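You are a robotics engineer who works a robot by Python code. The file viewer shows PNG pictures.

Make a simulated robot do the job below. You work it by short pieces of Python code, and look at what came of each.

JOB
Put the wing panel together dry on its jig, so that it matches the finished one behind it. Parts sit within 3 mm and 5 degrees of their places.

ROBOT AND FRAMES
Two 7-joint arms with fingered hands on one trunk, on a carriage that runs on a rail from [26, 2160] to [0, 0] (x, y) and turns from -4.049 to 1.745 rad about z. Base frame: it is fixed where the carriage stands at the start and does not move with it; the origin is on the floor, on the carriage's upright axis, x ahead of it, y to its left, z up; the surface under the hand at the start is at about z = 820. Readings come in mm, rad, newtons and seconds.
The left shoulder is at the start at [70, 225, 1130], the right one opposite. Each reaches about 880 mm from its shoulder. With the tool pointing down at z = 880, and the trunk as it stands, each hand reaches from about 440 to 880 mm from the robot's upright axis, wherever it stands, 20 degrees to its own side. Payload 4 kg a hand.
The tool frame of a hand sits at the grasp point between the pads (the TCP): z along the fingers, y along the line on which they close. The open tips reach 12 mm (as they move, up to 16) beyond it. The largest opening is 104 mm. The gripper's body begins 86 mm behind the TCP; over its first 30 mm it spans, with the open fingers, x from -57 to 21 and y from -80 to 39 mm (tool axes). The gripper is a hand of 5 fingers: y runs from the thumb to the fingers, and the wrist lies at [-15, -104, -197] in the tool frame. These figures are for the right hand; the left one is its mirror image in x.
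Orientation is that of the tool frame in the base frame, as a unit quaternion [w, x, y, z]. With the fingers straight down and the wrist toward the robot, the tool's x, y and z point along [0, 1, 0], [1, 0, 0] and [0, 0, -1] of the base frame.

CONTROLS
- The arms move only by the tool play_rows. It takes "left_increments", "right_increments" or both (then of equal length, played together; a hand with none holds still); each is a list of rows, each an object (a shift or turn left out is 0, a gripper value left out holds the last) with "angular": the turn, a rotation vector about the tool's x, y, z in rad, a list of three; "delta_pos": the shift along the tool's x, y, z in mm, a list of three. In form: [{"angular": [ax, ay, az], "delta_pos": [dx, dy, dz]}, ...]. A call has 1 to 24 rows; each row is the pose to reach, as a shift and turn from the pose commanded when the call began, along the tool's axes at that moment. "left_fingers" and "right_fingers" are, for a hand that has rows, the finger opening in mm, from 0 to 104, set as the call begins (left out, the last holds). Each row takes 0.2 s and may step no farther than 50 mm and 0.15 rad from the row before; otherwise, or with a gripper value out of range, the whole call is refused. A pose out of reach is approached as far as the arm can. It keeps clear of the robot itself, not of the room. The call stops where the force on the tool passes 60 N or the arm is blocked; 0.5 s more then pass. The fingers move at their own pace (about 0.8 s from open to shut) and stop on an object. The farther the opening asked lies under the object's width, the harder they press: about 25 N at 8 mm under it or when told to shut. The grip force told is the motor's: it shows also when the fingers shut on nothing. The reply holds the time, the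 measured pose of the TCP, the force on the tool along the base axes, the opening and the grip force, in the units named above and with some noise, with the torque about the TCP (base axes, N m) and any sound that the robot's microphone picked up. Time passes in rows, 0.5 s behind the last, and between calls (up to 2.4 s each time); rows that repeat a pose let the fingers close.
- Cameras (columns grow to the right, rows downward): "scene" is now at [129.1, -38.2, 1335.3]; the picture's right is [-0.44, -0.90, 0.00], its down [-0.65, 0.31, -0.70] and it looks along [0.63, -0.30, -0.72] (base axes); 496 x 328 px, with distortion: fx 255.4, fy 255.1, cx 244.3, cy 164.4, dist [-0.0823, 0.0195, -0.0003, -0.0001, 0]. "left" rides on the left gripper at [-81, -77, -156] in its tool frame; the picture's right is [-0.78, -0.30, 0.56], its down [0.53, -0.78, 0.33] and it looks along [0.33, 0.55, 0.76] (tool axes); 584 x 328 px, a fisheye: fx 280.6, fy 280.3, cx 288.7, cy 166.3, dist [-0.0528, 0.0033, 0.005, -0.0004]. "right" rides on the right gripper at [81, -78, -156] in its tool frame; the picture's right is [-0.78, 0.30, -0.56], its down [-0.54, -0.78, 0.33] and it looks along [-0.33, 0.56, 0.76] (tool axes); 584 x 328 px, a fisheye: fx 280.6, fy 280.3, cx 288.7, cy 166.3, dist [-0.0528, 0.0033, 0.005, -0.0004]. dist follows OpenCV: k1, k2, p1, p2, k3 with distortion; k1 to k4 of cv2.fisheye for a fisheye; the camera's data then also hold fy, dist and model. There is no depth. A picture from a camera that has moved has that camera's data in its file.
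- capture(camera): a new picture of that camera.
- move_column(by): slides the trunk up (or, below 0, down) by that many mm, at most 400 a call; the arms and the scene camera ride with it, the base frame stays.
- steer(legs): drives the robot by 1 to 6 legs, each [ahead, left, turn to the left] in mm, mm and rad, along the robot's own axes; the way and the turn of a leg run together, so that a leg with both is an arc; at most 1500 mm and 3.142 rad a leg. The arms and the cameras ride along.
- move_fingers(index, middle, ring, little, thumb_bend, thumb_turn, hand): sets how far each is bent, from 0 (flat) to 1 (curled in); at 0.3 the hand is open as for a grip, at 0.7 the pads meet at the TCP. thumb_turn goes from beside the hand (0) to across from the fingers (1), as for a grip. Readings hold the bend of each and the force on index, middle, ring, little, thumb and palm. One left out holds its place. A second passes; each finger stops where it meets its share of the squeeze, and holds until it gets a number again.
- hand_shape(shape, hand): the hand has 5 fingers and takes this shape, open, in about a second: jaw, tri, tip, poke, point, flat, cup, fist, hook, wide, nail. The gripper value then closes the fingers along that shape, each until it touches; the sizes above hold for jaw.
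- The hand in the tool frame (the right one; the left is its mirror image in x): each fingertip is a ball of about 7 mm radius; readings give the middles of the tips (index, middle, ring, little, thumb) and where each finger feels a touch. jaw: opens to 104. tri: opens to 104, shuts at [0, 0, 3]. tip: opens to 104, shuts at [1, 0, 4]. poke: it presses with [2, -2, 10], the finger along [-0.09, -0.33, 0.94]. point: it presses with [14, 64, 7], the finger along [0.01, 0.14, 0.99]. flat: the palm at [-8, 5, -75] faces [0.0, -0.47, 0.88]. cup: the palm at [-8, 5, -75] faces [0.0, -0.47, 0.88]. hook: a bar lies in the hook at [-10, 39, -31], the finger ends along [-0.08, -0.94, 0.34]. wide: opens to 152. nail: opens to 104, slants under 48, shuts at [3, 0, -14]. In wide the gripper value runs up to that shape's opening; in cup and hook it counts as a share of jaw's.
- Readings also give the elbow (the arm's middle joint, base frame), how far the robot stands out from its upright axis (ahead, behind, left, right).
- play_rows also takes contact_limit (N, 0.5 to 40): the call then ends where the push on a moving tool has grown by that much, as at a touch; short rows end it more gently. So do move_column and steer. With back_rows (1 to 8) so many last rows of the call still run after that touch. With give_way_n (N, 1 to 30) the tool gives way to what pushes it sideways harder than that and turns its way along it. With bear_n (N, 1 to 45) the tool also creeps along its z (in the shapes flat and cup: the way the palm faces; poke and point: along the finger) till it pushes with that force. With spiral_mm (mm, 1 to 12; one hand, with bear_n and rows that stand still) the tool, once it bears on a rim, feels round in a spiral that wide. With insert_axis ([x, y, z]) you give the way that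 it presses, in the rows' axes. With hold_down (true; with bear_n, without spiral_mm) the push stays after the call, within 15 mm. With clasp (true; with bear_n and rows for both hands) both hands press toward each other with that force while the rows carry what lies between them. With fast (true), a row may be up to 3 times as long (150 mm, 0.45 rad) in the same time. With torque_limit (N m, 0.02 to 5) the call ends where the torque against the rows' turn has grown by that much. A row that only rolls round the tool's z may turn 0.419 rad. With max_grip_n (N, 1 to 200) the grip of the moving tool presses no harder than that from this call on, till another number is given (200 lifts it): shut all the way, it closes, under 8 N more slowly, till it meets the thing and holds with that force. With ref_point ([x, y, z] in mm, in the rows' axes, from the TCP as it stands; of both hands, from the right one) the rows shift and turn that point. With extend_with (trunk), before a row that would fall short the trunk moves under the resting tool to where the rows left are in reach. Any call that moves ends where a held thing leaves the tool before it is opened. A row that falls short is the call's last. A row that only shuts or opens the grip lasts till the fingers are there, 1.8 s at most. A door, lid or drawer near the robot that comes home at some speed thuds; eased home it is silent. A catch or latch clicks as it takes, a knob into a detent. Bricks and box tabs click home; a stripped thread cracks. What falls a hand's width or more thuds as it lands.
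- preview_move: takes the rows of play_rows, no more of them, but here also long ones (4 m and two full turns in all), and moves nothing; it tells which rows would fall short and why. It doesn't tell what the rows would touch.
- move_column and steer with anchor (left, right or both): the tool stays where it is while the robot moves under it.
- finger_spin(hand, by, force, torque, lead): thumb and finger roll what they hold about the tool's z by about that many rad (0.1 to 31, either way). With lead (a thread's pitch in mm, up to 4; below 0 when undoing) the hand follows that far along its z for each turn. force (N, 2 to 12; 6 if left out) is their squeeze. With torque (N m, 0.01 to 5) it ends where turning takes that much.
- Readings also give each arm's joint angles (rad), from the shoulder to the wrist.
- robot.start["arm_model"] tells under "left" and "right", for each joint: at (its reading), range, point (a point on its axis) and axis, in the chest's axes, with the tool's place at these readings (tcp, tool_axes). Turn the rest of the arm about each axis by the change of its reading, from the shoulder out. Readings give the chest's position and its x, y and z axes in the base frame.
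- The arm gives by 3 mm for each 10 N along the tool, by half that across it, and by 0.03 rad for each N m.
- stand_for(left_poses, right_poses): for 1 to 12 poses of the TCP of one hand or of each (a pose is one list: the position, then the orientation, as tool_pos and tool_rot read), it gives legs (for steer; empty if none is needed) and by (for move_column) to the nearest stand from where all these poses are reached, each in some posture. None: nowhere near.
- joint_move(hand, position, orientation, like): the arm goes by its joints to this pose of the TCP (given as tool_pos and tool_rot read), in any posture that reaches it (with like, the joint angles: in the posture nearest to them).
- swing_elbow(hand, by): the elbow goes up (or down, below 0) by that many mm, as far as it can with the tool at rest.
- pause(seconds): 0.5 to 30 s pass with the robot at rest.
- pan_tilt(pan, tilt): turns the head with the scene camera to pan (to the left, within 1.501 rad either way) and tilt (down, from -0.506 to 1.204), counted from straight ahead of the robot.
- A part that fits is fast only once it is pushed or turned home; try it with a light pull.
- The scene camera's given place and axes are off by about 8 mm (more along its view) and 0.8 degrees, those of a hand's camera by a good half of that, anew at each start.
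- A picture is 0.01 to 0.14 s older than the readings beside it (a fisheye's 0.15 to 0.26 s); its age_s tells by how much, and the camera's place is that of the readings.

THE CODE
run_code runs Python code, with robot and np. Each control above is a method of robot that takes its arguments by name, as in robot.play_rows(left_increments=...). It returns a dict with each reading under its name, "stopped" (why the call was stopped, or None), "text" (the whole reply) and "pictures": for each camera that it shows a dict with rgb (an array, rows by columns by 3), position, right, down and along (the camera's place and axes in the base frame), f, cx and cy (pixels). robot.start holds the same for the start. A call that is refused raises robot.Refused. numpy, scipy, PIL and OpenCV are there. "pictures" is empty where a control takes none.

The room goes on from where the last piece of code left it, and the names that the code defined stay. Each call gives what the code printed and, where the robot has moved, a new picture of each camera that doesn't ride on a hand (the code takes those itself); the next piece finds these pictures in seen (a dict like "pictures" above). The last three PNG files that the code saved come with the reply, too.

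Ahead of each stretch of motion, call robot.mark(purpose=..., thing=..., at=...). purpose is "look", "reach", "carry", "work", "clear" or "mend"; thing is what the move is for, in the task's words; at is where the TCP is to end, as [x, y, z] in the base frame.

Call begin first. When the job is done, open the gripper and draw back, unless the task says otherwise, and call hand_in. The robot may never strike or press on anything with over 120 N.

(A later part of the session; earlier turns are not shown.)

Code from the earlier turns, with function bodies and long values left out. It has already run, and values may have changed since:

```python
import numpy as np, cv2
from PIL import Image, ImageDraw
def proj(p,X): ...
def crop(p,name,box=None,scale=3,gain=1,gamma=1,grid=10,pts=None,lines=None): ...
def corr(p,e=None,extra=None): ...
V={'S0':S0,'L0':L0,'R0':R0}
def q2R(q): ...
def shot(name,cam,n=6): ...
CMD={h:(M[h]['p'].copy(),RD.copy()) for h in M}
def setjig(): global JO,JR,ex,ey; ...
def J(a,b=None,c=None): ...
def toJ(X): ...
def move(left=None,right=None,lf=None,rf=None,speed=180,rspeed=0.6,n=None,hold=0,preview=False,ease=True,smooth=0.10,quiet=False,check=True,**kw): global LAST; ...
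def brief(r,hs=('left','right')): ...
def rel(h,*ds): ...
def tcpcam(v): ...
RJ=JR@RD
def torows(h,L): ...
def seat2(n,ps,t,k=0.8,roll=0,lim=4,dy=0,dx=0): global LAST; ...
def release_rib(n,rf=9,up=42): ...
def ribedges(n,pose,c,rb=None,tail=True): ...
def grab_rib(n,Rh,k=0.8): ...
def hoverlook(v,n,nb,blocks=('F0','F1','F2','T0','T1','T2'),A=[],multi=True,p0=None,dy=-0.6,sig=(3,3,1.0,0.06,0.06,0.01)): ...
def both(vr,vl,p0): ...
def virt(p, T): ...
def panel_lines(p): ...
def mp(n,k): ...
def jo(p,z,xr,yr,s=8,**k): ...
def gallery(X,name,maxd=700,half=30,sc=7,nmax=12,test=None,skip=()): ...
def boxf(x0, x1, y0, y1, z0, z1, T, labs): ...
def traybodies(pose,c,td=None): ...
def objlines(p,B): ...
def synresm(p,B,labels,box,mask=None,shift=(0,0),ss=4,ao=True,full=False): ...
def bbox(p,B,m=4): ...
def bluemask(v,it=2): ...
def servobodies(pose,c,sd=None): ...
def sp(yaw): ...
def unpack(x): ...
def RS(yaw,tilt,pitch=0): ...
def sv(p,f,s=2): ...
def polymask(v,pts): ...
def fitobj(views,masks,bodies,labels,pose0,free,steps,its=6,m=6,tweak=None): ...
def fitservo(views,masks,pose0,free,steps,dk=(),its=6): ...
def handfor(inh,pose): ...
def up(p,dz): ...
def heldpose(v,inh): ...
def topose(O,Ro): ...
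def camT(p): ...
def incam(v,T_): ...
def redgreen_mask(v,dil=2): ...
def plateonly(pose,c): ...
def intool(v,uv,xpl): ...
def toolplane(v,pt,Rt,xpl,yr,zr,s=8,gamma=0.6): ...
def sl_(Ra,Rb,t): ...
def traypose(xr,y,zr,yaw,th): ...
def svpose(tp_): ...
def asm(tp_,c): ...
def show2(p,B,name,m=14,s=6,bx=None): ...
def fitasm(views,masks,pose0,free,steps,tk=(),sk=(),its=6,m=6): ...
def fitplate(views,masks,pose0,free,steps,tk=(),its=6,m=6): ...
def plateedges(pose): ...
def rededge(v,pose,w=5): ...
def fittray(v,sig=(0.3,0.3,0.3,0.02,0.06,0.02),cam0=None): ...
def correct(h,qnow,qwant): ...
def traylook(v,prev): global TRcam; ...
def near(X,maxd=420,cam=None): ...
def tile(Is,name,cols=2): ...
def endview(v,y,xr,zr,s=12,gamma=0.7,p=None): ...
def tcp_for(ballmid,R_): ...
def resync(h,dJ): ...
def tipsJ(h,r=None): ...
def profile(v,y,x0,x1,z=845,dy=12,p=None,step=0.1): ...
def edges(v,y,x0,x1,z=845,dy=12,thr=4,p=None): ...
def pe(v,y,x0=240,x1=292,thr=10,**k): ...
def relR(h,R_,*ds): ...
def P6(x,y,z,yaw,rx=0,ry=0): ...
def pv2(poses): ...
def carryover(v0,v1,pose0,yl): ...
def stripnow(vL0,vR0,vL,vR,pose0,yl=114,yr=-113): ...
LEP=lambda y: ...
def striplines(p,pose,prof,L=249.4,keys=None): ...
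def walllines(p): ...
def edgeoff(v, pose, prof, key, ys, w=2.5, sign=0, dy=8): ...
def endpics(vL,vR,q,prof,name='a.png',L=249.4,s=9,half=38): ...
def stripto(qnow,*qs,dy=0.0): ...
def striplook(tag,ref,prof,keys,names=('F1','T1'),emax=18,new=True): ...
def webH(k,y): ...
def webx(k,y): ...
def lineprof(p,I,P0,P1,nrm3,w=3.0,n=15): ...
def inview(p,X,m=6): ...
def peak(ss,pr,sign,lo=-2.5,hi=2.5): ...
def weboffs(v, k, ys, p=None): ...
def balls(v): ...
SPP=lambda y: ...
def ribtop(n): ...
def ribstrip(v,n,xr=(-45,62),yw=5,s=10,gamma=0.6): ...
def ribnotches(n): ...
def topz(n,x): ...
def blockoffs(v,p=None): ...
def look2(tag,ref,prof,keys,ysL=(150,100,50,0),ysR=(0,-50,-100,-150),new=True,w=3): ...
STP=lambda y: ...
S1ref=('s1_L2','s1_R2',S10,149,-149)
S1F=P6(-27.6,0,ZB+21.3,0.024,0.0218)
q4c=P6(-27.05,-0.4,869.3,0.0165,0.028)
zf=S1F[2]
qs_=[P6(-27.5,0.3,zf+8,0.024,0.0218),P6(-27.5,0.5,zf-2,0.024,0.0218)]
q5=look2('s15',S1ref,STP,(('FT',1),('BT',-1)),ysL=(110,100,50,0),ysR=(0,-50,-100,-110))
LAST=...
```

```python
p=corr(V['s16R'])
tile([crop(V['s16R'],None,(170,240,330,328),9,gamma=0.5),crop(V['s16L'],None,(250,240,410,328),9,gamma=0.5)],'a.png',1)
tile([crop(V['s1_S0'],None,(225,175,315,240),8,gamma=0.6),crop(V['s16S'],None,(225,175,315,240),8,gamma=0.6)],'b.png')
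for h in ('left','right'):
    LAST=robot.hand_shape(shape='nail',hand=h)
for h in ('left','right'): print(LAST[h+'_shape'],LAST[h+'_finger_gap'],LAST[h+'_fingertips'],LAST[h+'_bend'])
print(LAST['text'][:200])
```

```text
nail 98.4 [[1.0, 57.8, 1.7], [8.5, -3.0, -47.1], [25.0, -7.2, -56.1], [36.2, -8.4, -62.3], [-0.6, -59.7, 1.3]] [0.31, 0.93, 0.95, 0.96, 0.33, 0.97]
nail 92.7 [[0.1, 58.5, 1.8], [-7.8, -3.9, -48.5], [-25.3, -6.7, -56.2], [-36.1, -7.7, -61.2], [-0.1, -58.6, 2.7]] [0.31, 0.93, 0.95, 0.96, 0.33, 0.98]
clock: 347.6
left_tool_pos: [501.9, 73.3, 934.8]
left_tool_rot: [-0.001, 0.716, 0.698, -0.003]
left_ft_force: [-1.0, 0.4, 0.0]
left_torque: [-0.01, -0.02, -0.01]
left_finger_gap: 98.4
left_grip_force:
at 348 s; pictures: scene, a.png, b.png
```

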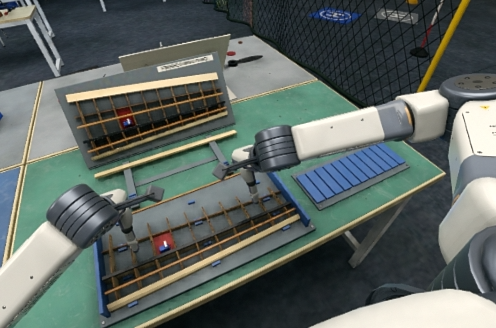

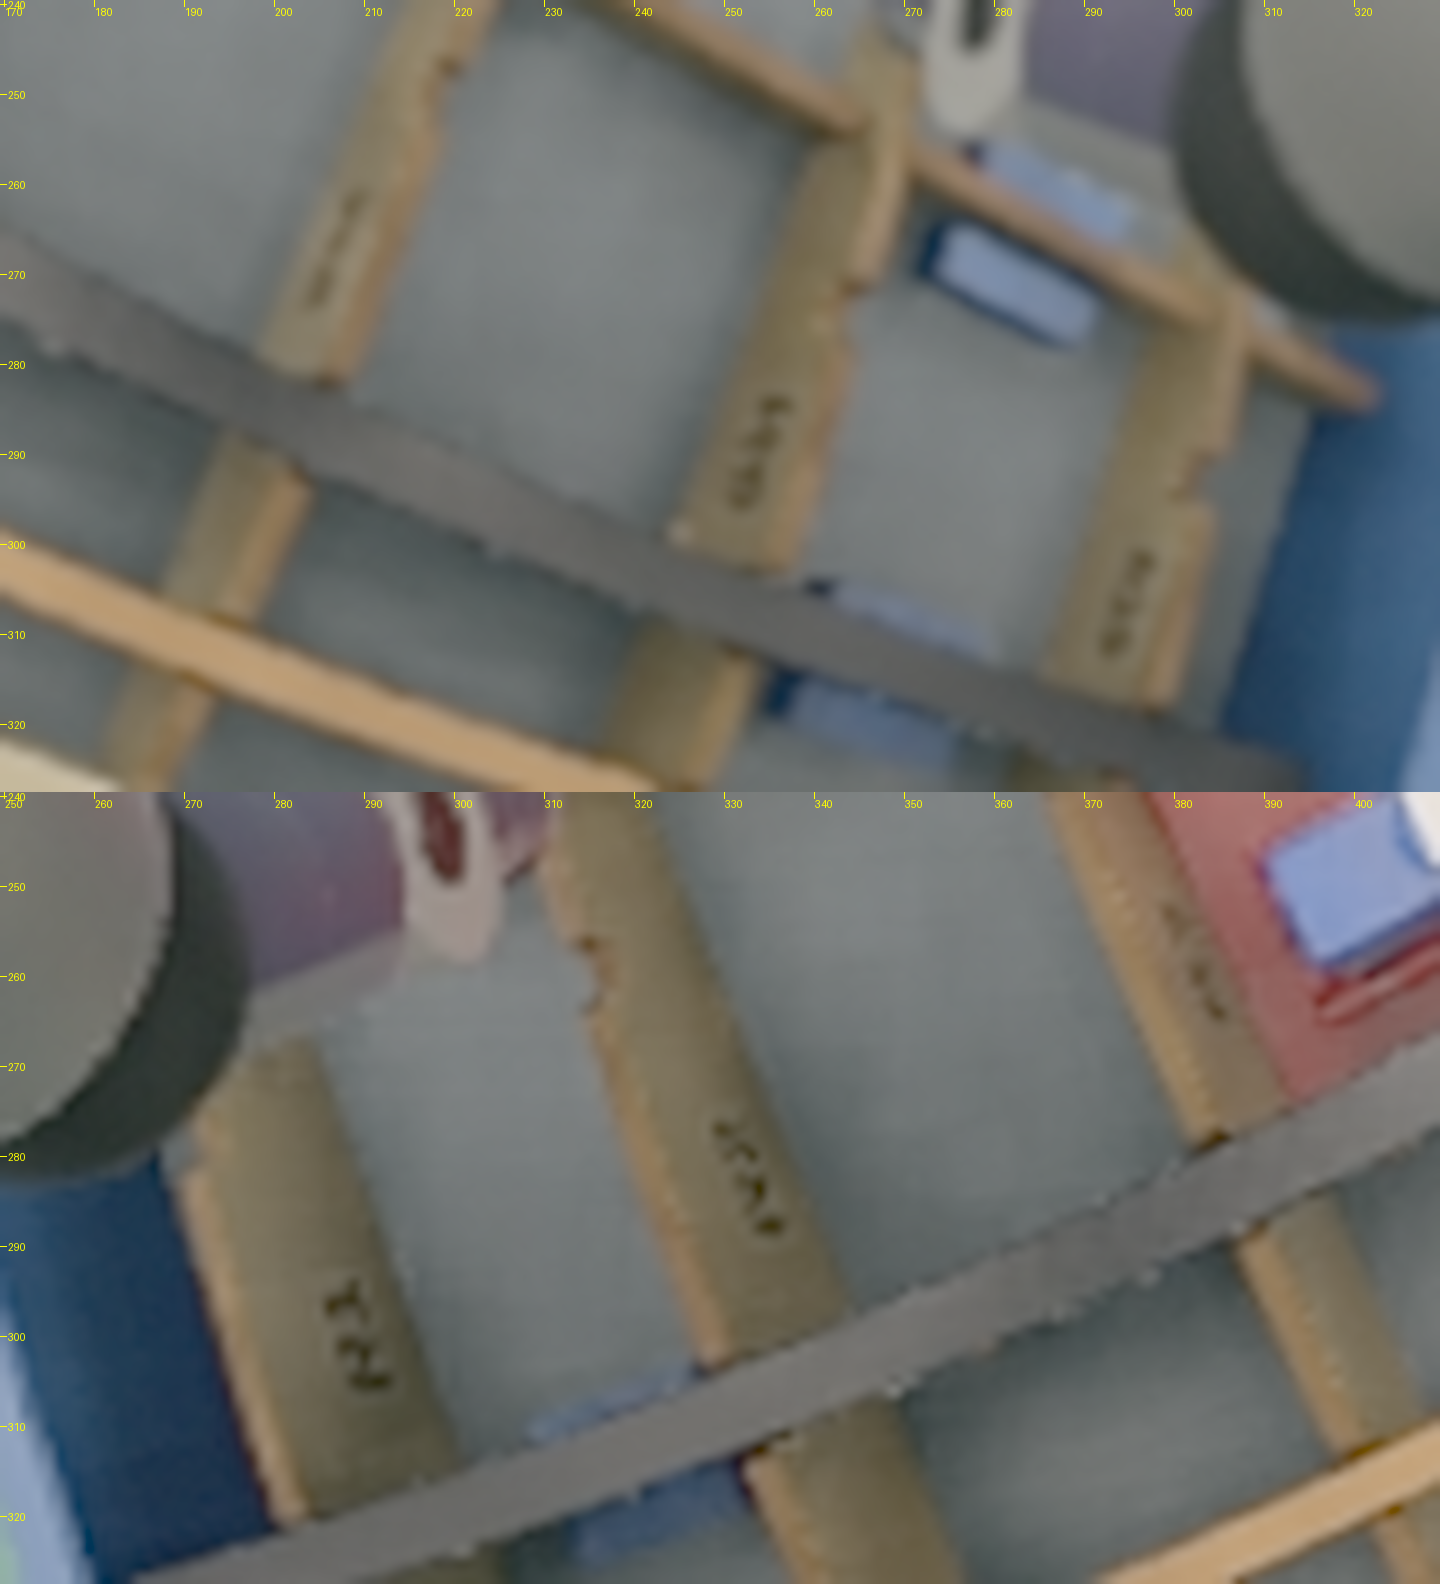

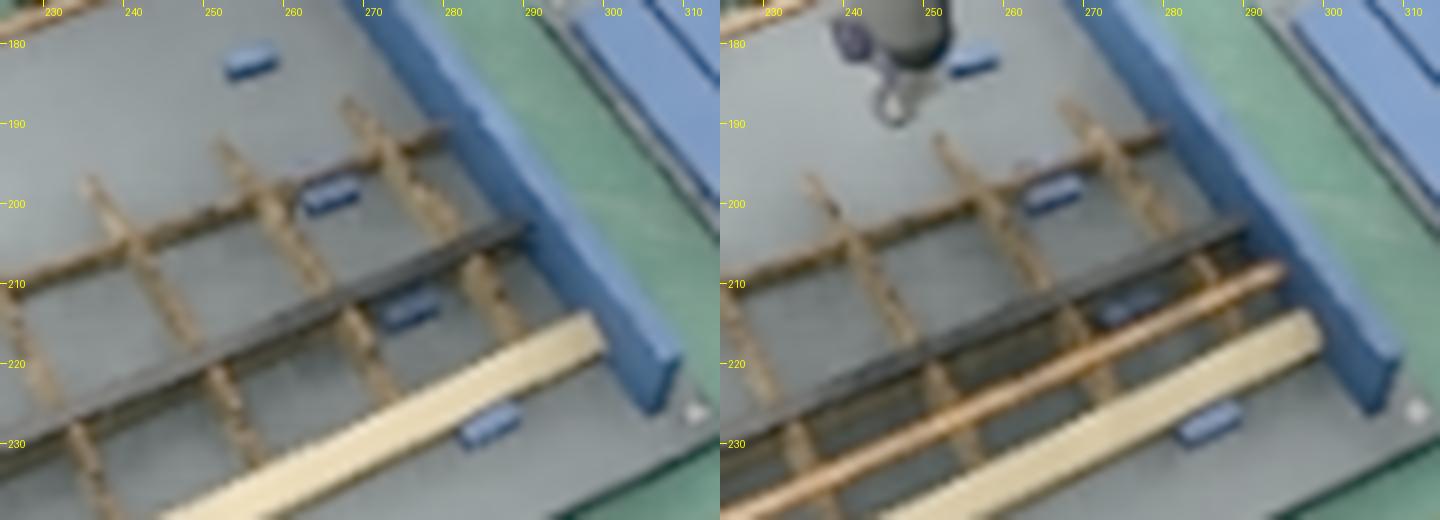

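```python
resync('left',(-0.2,-1.3,-0.2))
move(left=[(J(150,160,905),RJ),(J(173,162.7,880),RJ),(J(173,162.7,858),RJ)],right=[(J(150,-137,905),RJ),(J(173.5,-137.3,880),RJ),(J(173.5,-137.3,858),RJ)],lf=15,rf=15,speed=130,hold=2)
for h in ('left','right'): print(LAST[h+'_finger_gap'],LAST[h+'_fingertips'],LAST[h+'_bend'])
print(tipsJ('left'),tipsJ('right'))
shot('s2_L0','left',8);shot('s2_R0','right',8);shot('s2_S0','scene',8)
tile([crop(V['s2_L0'],None,(200,130,360,290),6,gamma=0.55),crop(V['s2_R0'],None,(220,130,380,290),6,gamma=0.55)],'a.png')
sv(V['s2_L0'],'b.png');sv(V['s2_R0'],'c.png')
```

```text
left J [173.86 161.08 856.3 ] err [ 0.86 -1.62 -1.7 ] [-0.16  0.33 -0.66] F [ 0.4  0.1 -0.1] T [ 0.   -0.02  0.  ] gap 14.5 grip 0.0 ff [0.0, 0.0, 0.0, 0.1, 0.1, 0.0]
right J [ 171.1  -136.69  858.3 ] err [-2.4   0.61  0.3 ] [ 0.32 -0.16  0.15] F [0.4 0.1 0.1] T [ 0.01 -0.01  0.03] gap 15.7 grip 0.1 ff [0.0, 0.0, 0.0, 0.0, 0.0, 0.0]
14.5 [[-3.2, 14.4, -13.1], [9.1, -4.4, -47.3], [25.0, -7.2, -56.1], [36.0, -8.5, -61.3], [-3.3, -15.9, -15.1]] [0.73, 0.93, 0.95, 0.96, 0.5, 1.0]
15.7 [[3.3, 13.1, -13.3], [-9.2, -3.0, -48.5], [-25.3, -6.7, -56.2], [-36.1, -7.7, -61.2], [3.0, -15.3, -14.6]] [0.73, 0.93, 0.95, 0.96, 0.5, 1.0]
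[[188.3, 157.7, 869.3], [158.0, 158.0, 871.5]] [[184.2, -133.4, 871.7], [155.7, -133.8, 872.9]]
at 352 s; pictures: scene, a.png, b.png, c.png
```

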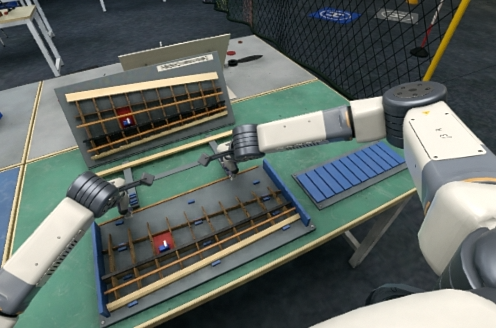

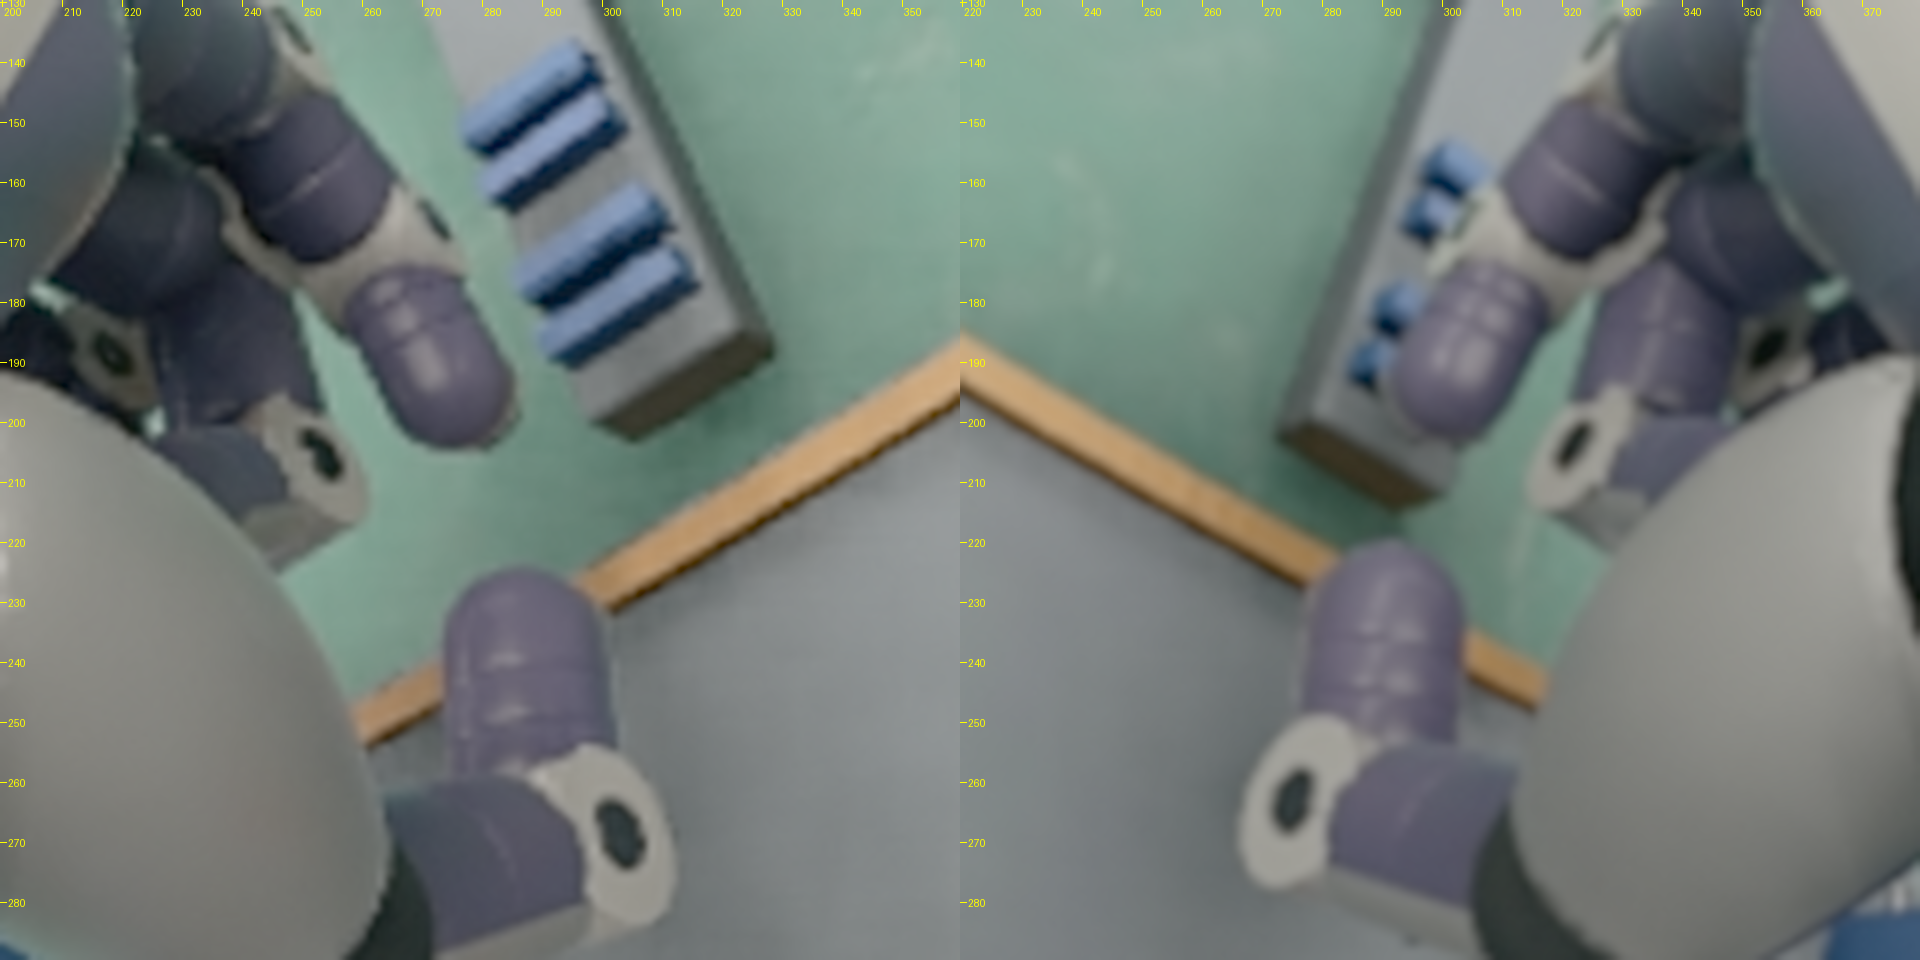

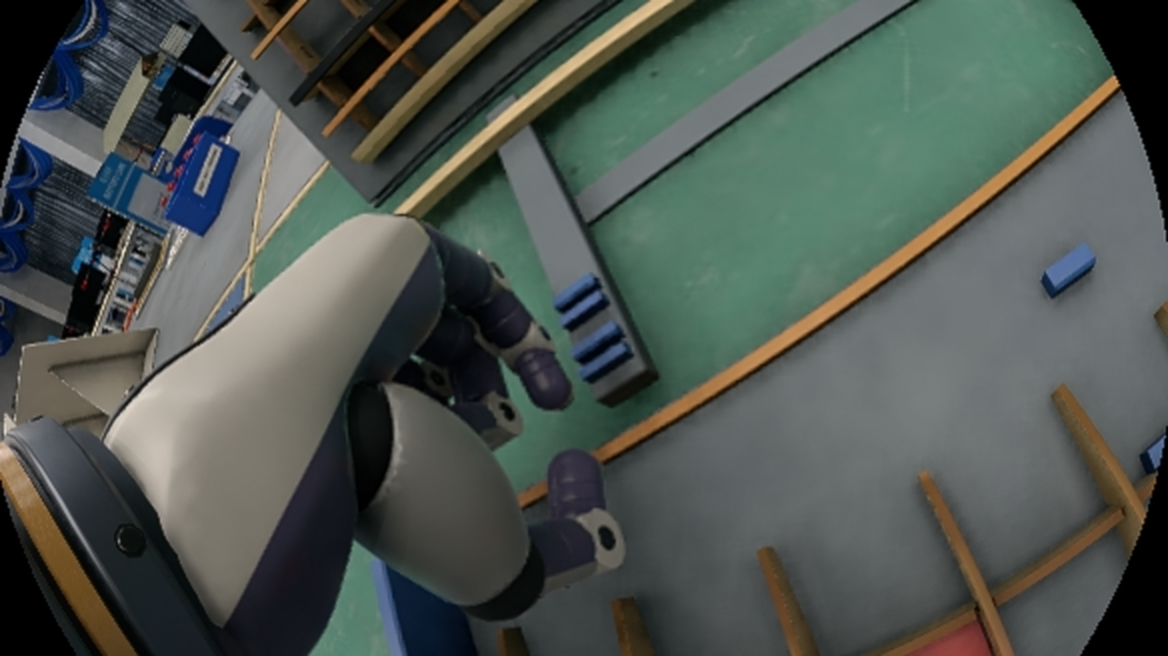

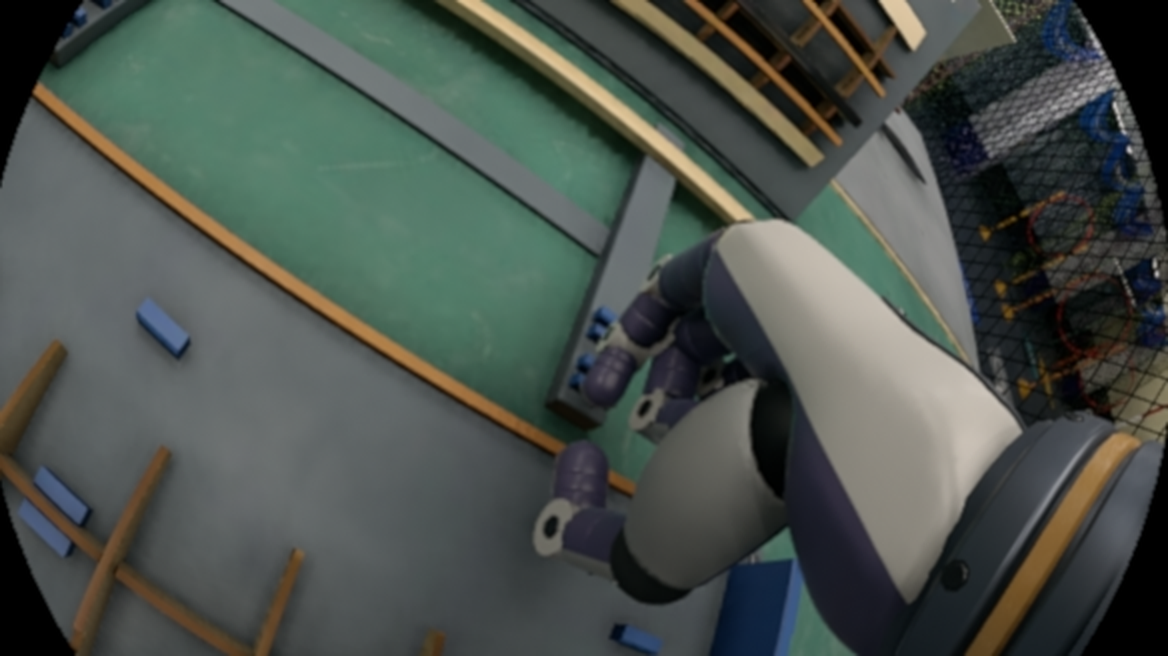

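```python
print('R thumb DIP',[intool('s2_R0',(275.3,263),x) for x in (9,11,13,15)])
print('R index DIP',[intool('s2_R0',(302.5,166),x) for x in (9,11,13)])
print('L thumb DIP',[intool('s2_L0',(303,268.5),x) for x in (-9,-11,-13,-15)])
print('L index DIP',[intool('s2_L0',(272,166),x) for x in (-9,-11,-13)])
print('tip shape R thumb',[intool('sv_R2',(276.5,245),x) for x in (8,)],V['sv_R2']['tips'][4])
p=corr(V['s2_L0']);I=crop(p,None,(250,170,320,260),12,gamma=0.5);D=ImageDraw.Draw(I)
for i in (0,4):
    c=V['s2_L0']['tp']+V['s2_L0']['tR']@V['s2_L0']['tips'][i];u=proj(p,c);r_=7*p['f']/np.linalg.norm(c-p['position'])*12;x_,y_=(u[0]-250+.5)*12,(u[1]-170+.5)*12;D.ellipse([x_-r_,y_-r_,x_+r_,y_+r_],outline=(0,255,255))
I.save('a.png')
pl=np.array(LAST['left_tool_pos']);Rl=q2R(LAST['left_tool_rot'])
crop(V['s2_S0'],'b.png',(110,175,160,225),16,gamma=0.6)
crop(V['r2_after_R'],'c.png',(315,55,365,105),20,gamma=0.5)
for v,y in [('s2_L0',110),('s2_L0',60),('s2_R0',-40),('s2_R0',-100)]: pe(v,y,160,195,z=840.5,thr=7)
```

```text
R thumb DIP [array([  9. , -37.2, -24.8]), array([ 11. , -38.3, -28.4]), array([ 13. , -39.3, -32.1]), array([ 15. , -40.3, -35.8])]
R index DIP [array([  9. ,  32.1, -18.4]), array([ 11. ,  29.1, -22.3]), array([ 13. ,  26.1, -26.1])]
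L thumb DIP [array([ -9. , -39.9, -22.3]), array([-11. , -40.8, -25.9]), array([-13. , -41.8, -29.6]), array([-15. , -42.8, -33.3])]
L index DIP [array([ -9. ,  29.2, -17.6]), array([-11. ,  26.2, -21.5]), array([-13. ,  23.2, -25.3])]
tip shape R thumb [array([  8. , -27.2, -17.6])] [  0.1 -16.2   2.3]
   s2_L0 110 0.465 [(163.6, -5), (167.9, -34), (169.6, 97), (171.4, -1), (174.5, -52)]
   s2_L0 60 0.465 [(164.3, -6), (168.2, -38), (169.9, 109), (171.6, -1), (174.8, -60)]
   s2_R0 -40 0.468 [(166.1, -4), (170.3, -28), (172.0, 77), (177.0, -48)]
   s2_R0 -100 0.468 [(165.8, -4), (170.4, -19), (172.1, 67), (177.2, -47)]
at 352 s; pictures: a.png, b.png, c.png
```

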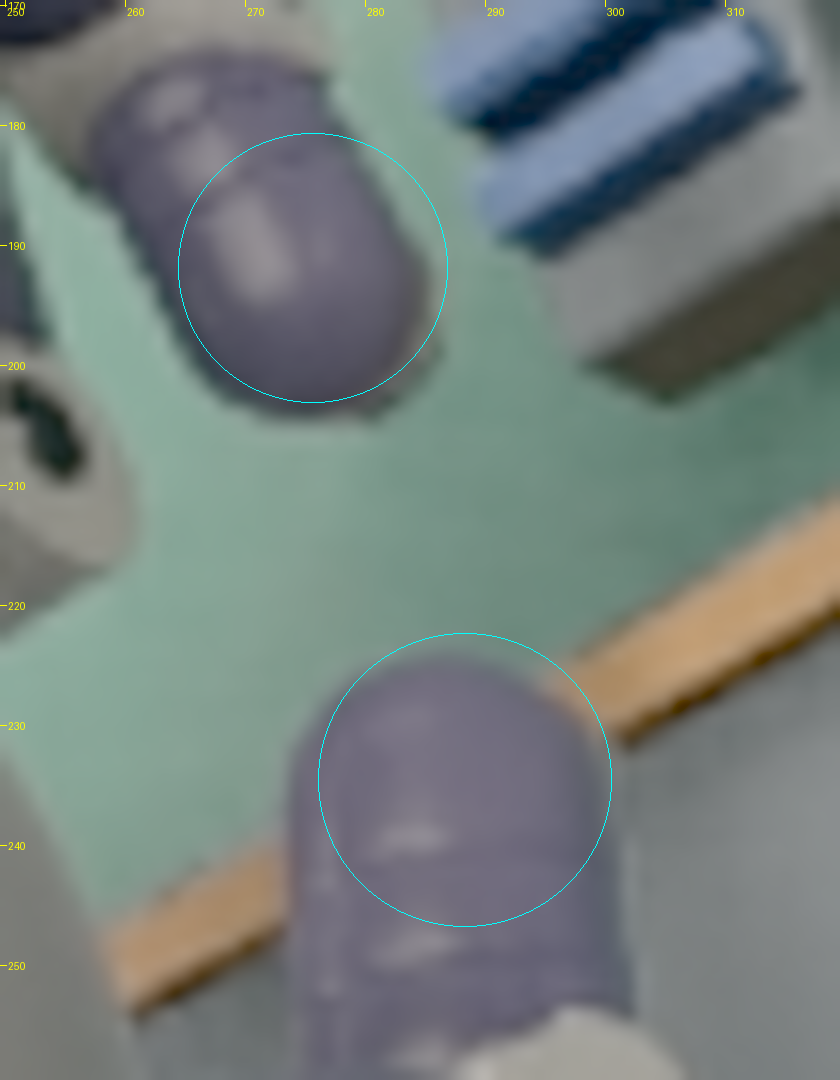

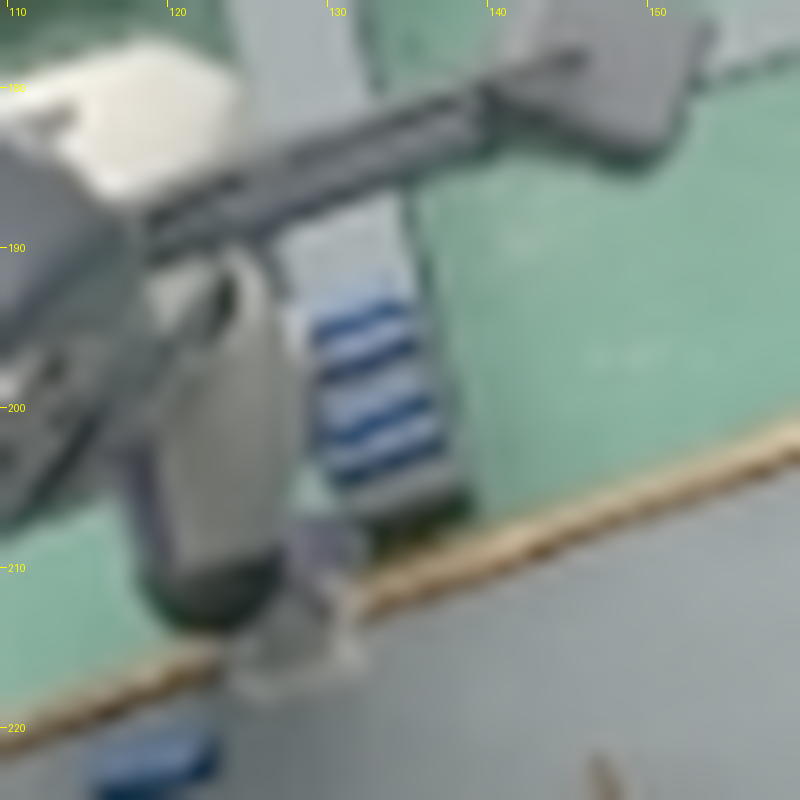

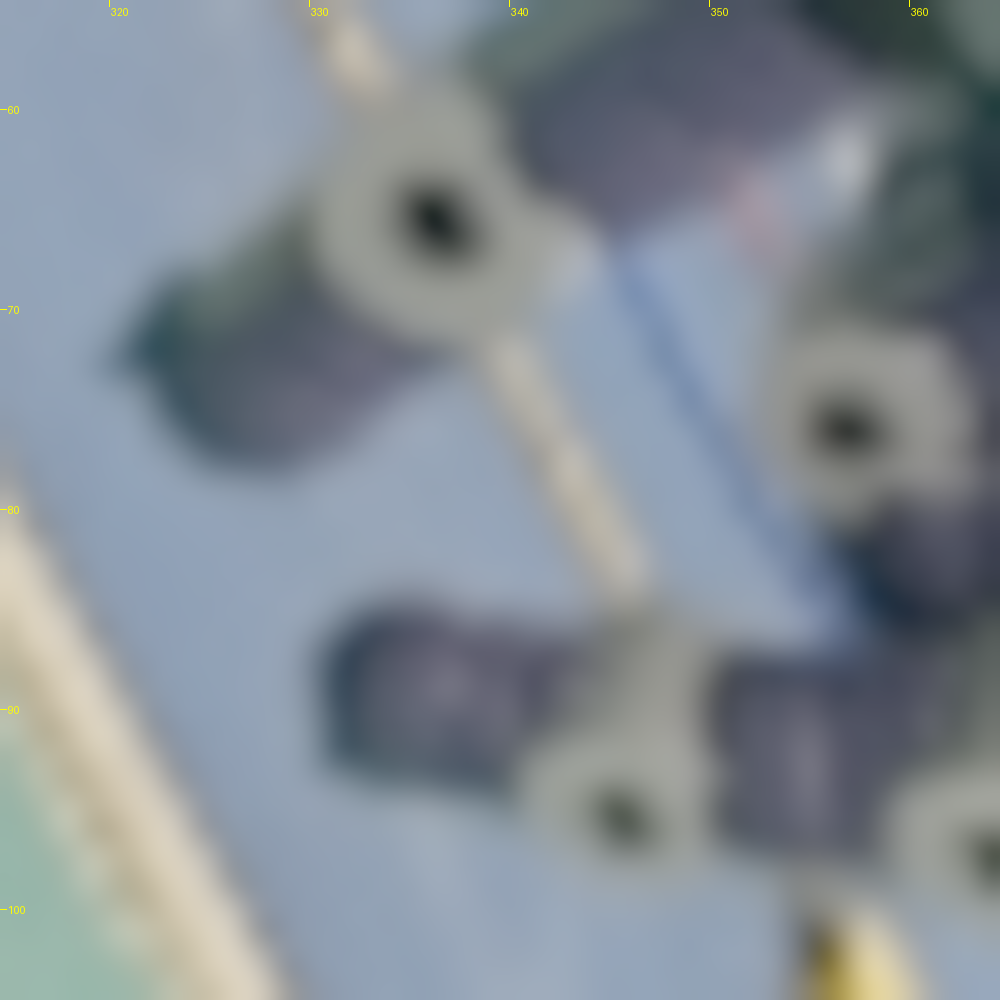

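```python
def tcp_true(v,yy,xtrue,z=840.5,x0=160,x1=195):
    e,s=edges(v,yy,x0,x1,z=z,dy=10,thr=25);ft=[a for a,g in e if g>25][0];bt=[a for a,g in e if g<-25 and a>ft][0]
    off=(ft+bt)/2-xtrue;t=toJ(tcpcam(v)[0]);print(v,'edges',ft,bt,'off %.2f'%off,'tcp by cam',t.round(1),'reading',toJ(V[v]['tp']).round(1),'-> x %.2f'%(t[0]-off),[(k,a,float(s)) for k,a,s,y,g in blockoffs(v)]);return t[0]-off
xl=tcp_true('s2_L0',120,173.3);xr=tcp_true('s2_R0',-100,173.9)
print([np.round(toJ(CMD[h][0]),1) for h in ('left','right')])
```

```text
s2_L0 edges 169.5 174.5 off -1.30 tcp by cam [173.3 161.1 854.8] reading [173.9 161.1 856.3] -> x 174.60 [('T1', -1.56, 0.19)]
s2_R0 edges 172.1 177.2 off 0.75 tcp by cam [ 172.4 -136.7  858.8] reading [ 171.1 -136.7  858.3] -> x 171.67 [('T1', 0.46, 0.21)]
[array([173. , 162.7, 858. ]), array([ 173.5, -137.3,  858. ])]
at 352 s; pictures: none, as the robot has not moved
```

```python
move(left=rel('left',(-5.6,1.0,-9),(-5.6,1.0,-19.0)),right=rel('right',(-1.6,0,-10),(-1.6,0,-22.0)),lf=10,rf=10.5,speed=35,hold=2)
for h in ('left','right'): print(LAST[h+'_finger_gap'],LAST[h+'_fingertips'])
print(tipsJ('left'),tipsJ('right'))
shot('s2_L1','left',8);shot('s2_R1','right',8)
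xl=tcp_true('s2_L1',120,173.3);xr=tcp_true('s2_R1',-100,173.9)
tile([crop(V['s2_L1'],None,(240,160,340,270),8,gamma=0.55),crop(V['s2_R1'],None,(240,160,340,270),8,gamma=0.55)],'a.png')
```

```text
left J [168.24 162.6  837.3 ] err [ 0.84 -1.1  -1.7 ] [-0.16  0.33 -0.66] F [ 0.   0.1 -0.2] T [-0.03  0.    0.  ] gap 10.9 grip 0.0 ff [0.0, 0.1, 0.1, 0.1, 0.0, 0.0]
right J [ 171.59 -136.18  835.4 ] err [-0.31  1.12 -0.6 ] [ 0.32 -0.16  0.15] F [ 0.  -0.9 -0.4] T [ 0.01  0.   -0.02] gap 10.8 grip 0.1 ff [0.0, 0.1, 0.0, 0.0, 0.1, 0.1]
10.9 [[-2.9, 12.7, -13.7], [9.1, -4.4, -47.3], [25.1, -7.2, -54.9], [36.0, -8.5, -61.3], [-3.0, -12.1, -15.2]]
10.8 [[2.6, 12.6, -13.0], [-9.3, -3.9, -46.1], [-24.8, -7.0, -55.1], [-36.1, -7.7, -61.2], [3.8, -13.2, -14.7]]
[[181.0, 159.6, 850.9], [156.2, 159.8, 852.6]] [[184.1, -133.6, 848.4], [158.3, -132.5, 850.1]]
s2_L1 edges 170.1 175.0 off -0.75 tcp by cam [167.4 162.4 836.8] reading [168.2 162.6 837.3] -> x 168.13 [('T1', -1.01, 0.26)]
s2_R1 edges 173.0 178.2 off 1.70 tcp by cam [ 171.7 -135.7  836. ] reading [ 171.6 -136.2  835.4] -> x 170.01 [('T1', 0.64, 0.25)]
at 354 s; pictures: scene, a.png
```

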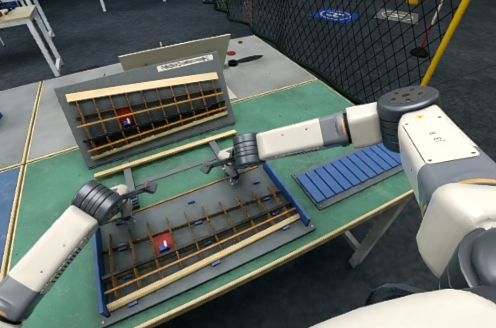

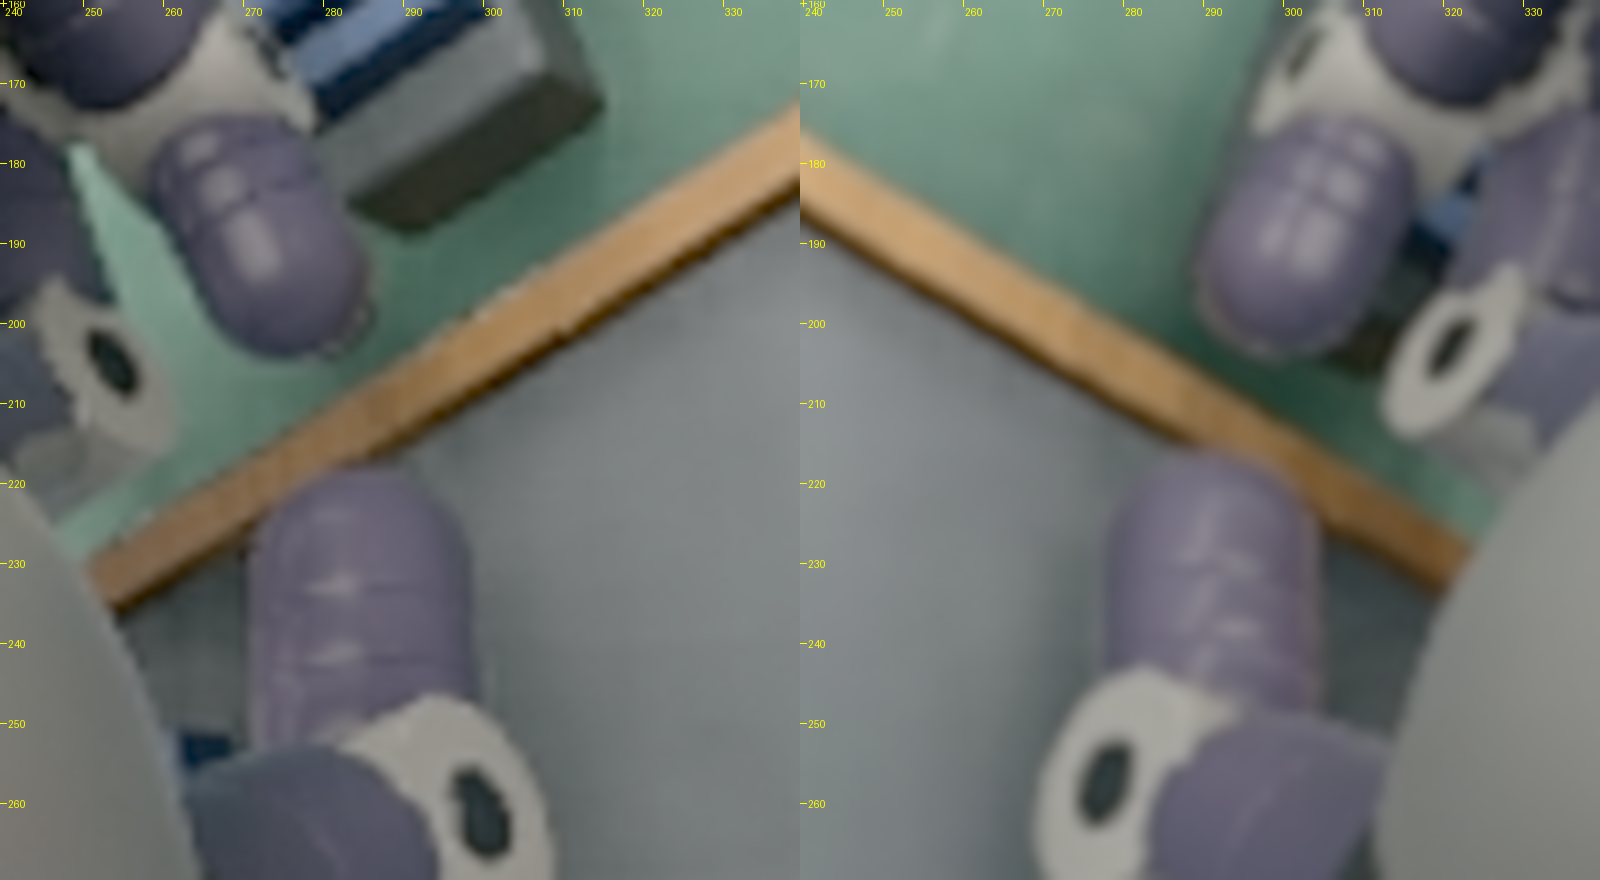

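```python
move(left=rel('left',(-1.0,0,-1.2),(-1.0,0,-4.0)),right=rel('right',(-2.2,0,-0.5),(-2.2,0,-2.2)),speed=15)
def still(n=4,hands=('left','right'),**kw):
    global LAST
    a={h+'_increments':[{'delta_pos':[0,0,0],'angular':[0,0,0]}]*n for h in hands}
    LAST=robot.play_rows(**a,**kw);brief(LAST);print(LAST['stopped'],[l for l in LAST['text'].split('\n') if 'bear' in l or 'crept' in l or 'heard' in l or 'went' in l])
still(4,bear_n=3)
print(tipsJ('left'),tipsJ('right'),LAST.get('left_touch'),LAST.get('right_touch'))
for h in ('left','right'): print(LAST[h+'_finger_gap'],LAST[h+'_fingertips'])
shot('s2_L2','left',8);shot('s2_R2','right',8)
xl=tcp_true('s2_L2',120,173.3);xr=tcp_true('s2_R2',-100,173.9)
tile([crop(V['s2_L2'],None,(240,160,340,270),8,gamma=0.55),crop(V['s2_R2'],None,(240,160,340,270),8,gamma=0.55)],'a.png')
```

```text
left J [166.73 163.48 833.7 ] err [ 0.33 -0.22 -1.3 ] [ 0.    0.32 -0.66] F [-0.6  0.1 -0.9] T [-0.03  0.03 -0.01] gap 10.6 grip 0.1 ff [0.1, 0.0, 0.0, 0.0, 0.1, 0.1]
right J [ 169.1  -136.72  835.2 ] err [-0.6   0.58  1.4 ] [ 0.32 -0.16  0.15] F [ 0.5 -0.7 -0.3] T [ 0.03  0.03 -0.04] gap 10.8 grip 0.0 ff [0.0, 0.0, 0.0, 0.1, 0.0, 0.1]
left J [167.44 162.79 830.8 ] err [ 1.04 -0.91 -4.2 ] [-0.08  0.08 -0.5 ] F [ 1.4 -0.5  3.5] T [-0.01  0.   -0.04] gap 11.1 grip 0.0 ff [3.0, 0.0, 0.0, 0.0, 0.0, 0.1]
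right J [ 169.71 -137.31  832.3 ] err [ 0.01 -0.01 -1.5 ] [ 0.4  -0.25  0.15] F [ 1.2 -0.3  2.7] T [ 0.    0.   -0.01] gap 11.1 grip 0.0 ff [2.7, 0.0, 0.1, 0.0, 0.1, 0.1]
None []
[[179.2, 159.8, 845.4], [155.3, 159.9, 846.0]] [[182.6, -134.2, 846.9], [156.4, -133.6, 847.0]] [[-6.6, 7.8, -7.0], None, None, None, None] [[7.0, 7.7, -6.9], None, None, None, None]
11.1 [[-2.9, 11.8, -14.6], [9.1, -4.4, -47.3], [25.1, -7.2, -54.9], [36.0, -8.5, -61.3], [-3.0, -12.1, -15.2]]
11.1 [[3.2, 13.0, -14.5], [-9.3, -3.9, -46.1], [-24.8, -7.0, -55.1], [-36.1, -7.7, -61.2], [3.8, -13.2, -14.7]]
s2_L2 edges 170.2 175.2 off -0.60 tcp by cam [166.9 162.4 831.6] reading [167.4 162.8 830.8] -> x 167.52 [('T1', -0.85, 0.27)]
s2_R2 edges 171.8 176.8 off 0.40 tcp by cam [ 168.5 -135.6  831.3] reading [ 169.7 -137.3  832.3] -> x 168.13 [('T1', -0.37, 0.28)]
at 356 s; pictures: scene, a.png
```

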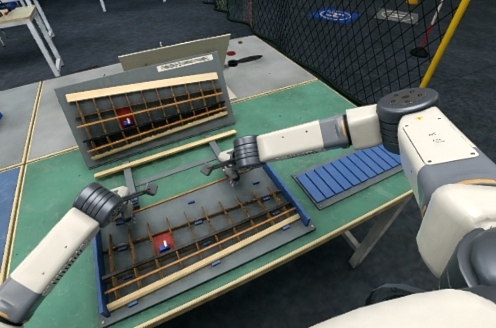

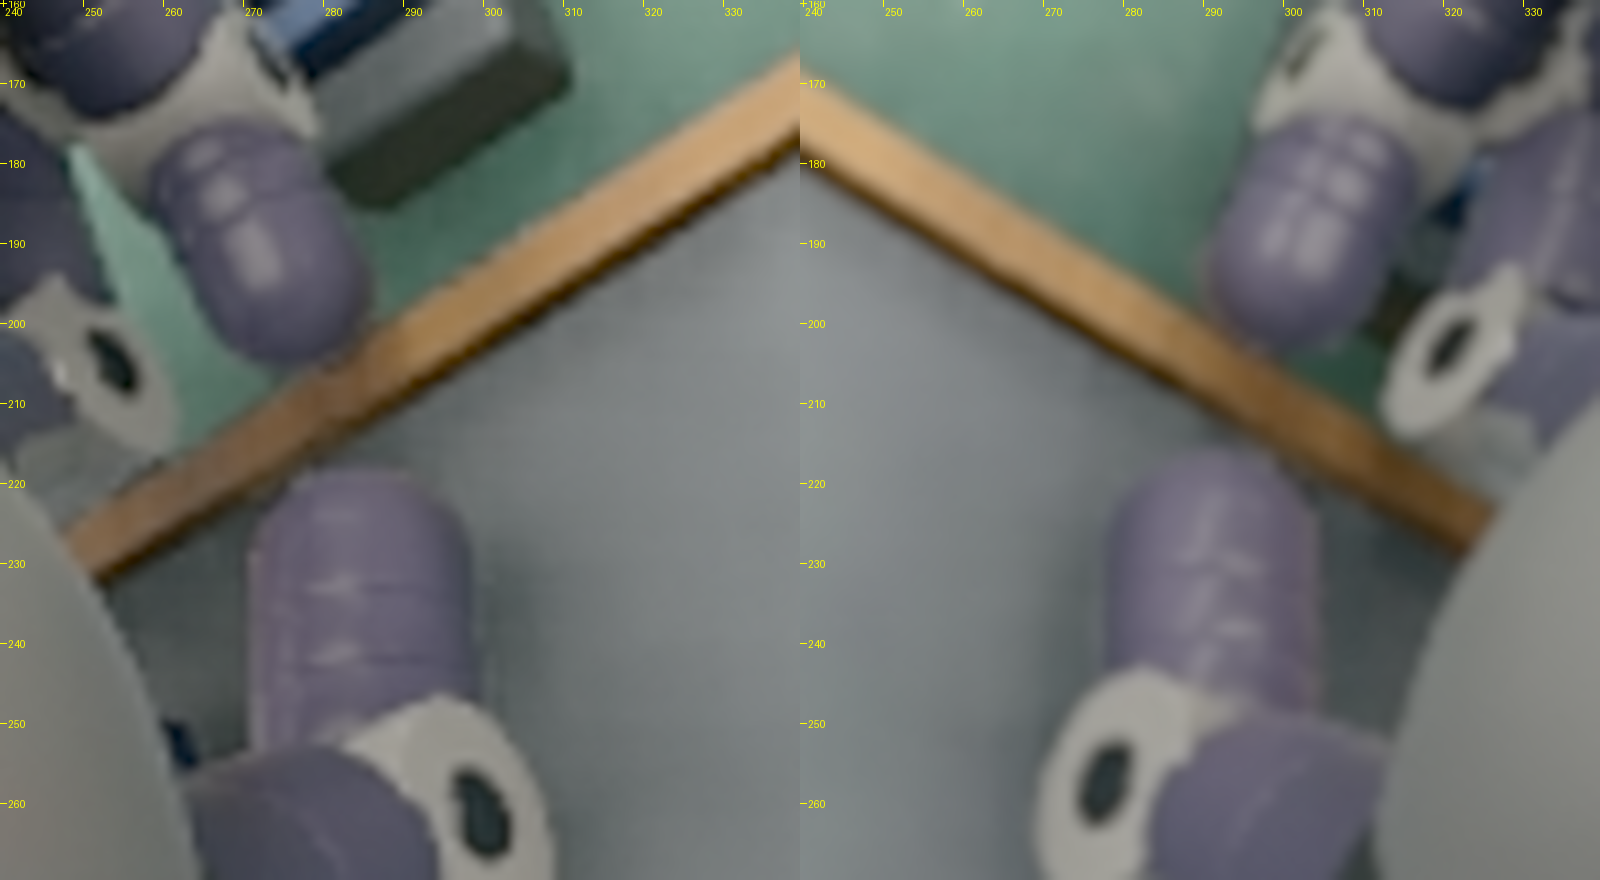

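```python
resync('left',(0.7,-0.7,-4.6));resync('right',(-0.4,0.5,-2.8))
robot.mark(purpose='mend',thing='rear stringer',at=(CMD['right'][0]+JR@np.array([1.7,0,-2])).tolist())
move(left=rel('left',(0.3,0,2.2),(1.8,0,2.2),(1.8,0,0.5)),right=rel('right',(0.3,0,2.2),(1.8,0,2.2),(1.8,0,0.5)),speed=10,smooth=0.0)
still(5,bear_n=3)
print(tipsJ('left'),tipsJ('right'),LAST.get('left_touch'),LAST.get('right_touch'))
shot('s2_L3','left',8);shot('s2_R3','right',8)
xl=tcp_true('s2_L3',120,173.3);xr=tcp_true('s2_R3',-100,173.9)
tile([crop(V['s2_L3'],None,(240,160,340,270),8,gamma=0.55),crop(V['s2_R3'],None,(240,160,340,270),8,gamma=0.55)],'a.png')
```

```text
left J [168.23 162.9  829.9 ] err [-0.67 -0.1  -1.  ] [-0.16  0.16 -0.5 ] F [ 0.1 -0.9  0.8] T [ 0.03 -0.09  0.  ] gap 10.4 grip 0.0 ff [1.9, 0.0, 0.0, 0.0, 0.0, 0.0]
right J [ 170.8 -137.   831.5] err [-0.3 -0.2 -0. ] [ 0.32 -0.16  0.15] F [ 0.   0.3 -0.4] T [-0.01  0.05  0.03] gap 9.7 grip 0.0 ff [0.1, 0.1, 0.0, 0.0, 0.0, 0.1]
left J [168.14 162.7  829.4 ] err [-0.76 -0.3  -1.5 ] [-0.08  0.08 -0.5 ] F [-0.8  0.4  1.3] T [-0.01 -0.07 -0.01] gap 10.2 grip 0.1 ff [2.4, 0.0, 0.0, 0.0, 0.0, 0.0]
right J [ 170.49 -136.    828.2 ] err [-0.61  0.8  -3.3 ] [ 0.24 -0.24  0.31] F [-1.6  1.6  2.8] T [-0.03 -0.1   0.05] gap 10.5 grip 0.1 ff [3.3, 0.0, 0.0, 0.0, 0.0, 0.0]
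None []
[[180.3, 159.5, 843.1], [156.0, 159.8, 844.6]] [[182.5, -132.9, 842.4], [157.2, -132.3, 842.9]] [[-0.3, 32.9, -17.0], None, None, None, None] [[-3.1, 31.1, -15.5], None, None, None, None]
s2_L3 edges 169.8 174.7 off -1.05 tcp by cam [168.2 163.4 829.1] reading [168.1 162.7 829.4] -> x 169.26 [('T1', -0.45, 0.27)]
s2_R3 edges 170.5 175.7 off -0.80 tcp by cam [ 169.9 -135.6  826.7] reading [ 170.5 -136.   828.2] -> x 170.65 [('T1', -0.08, 0.28)]
at 359 s; pictures: scene, a.png
```

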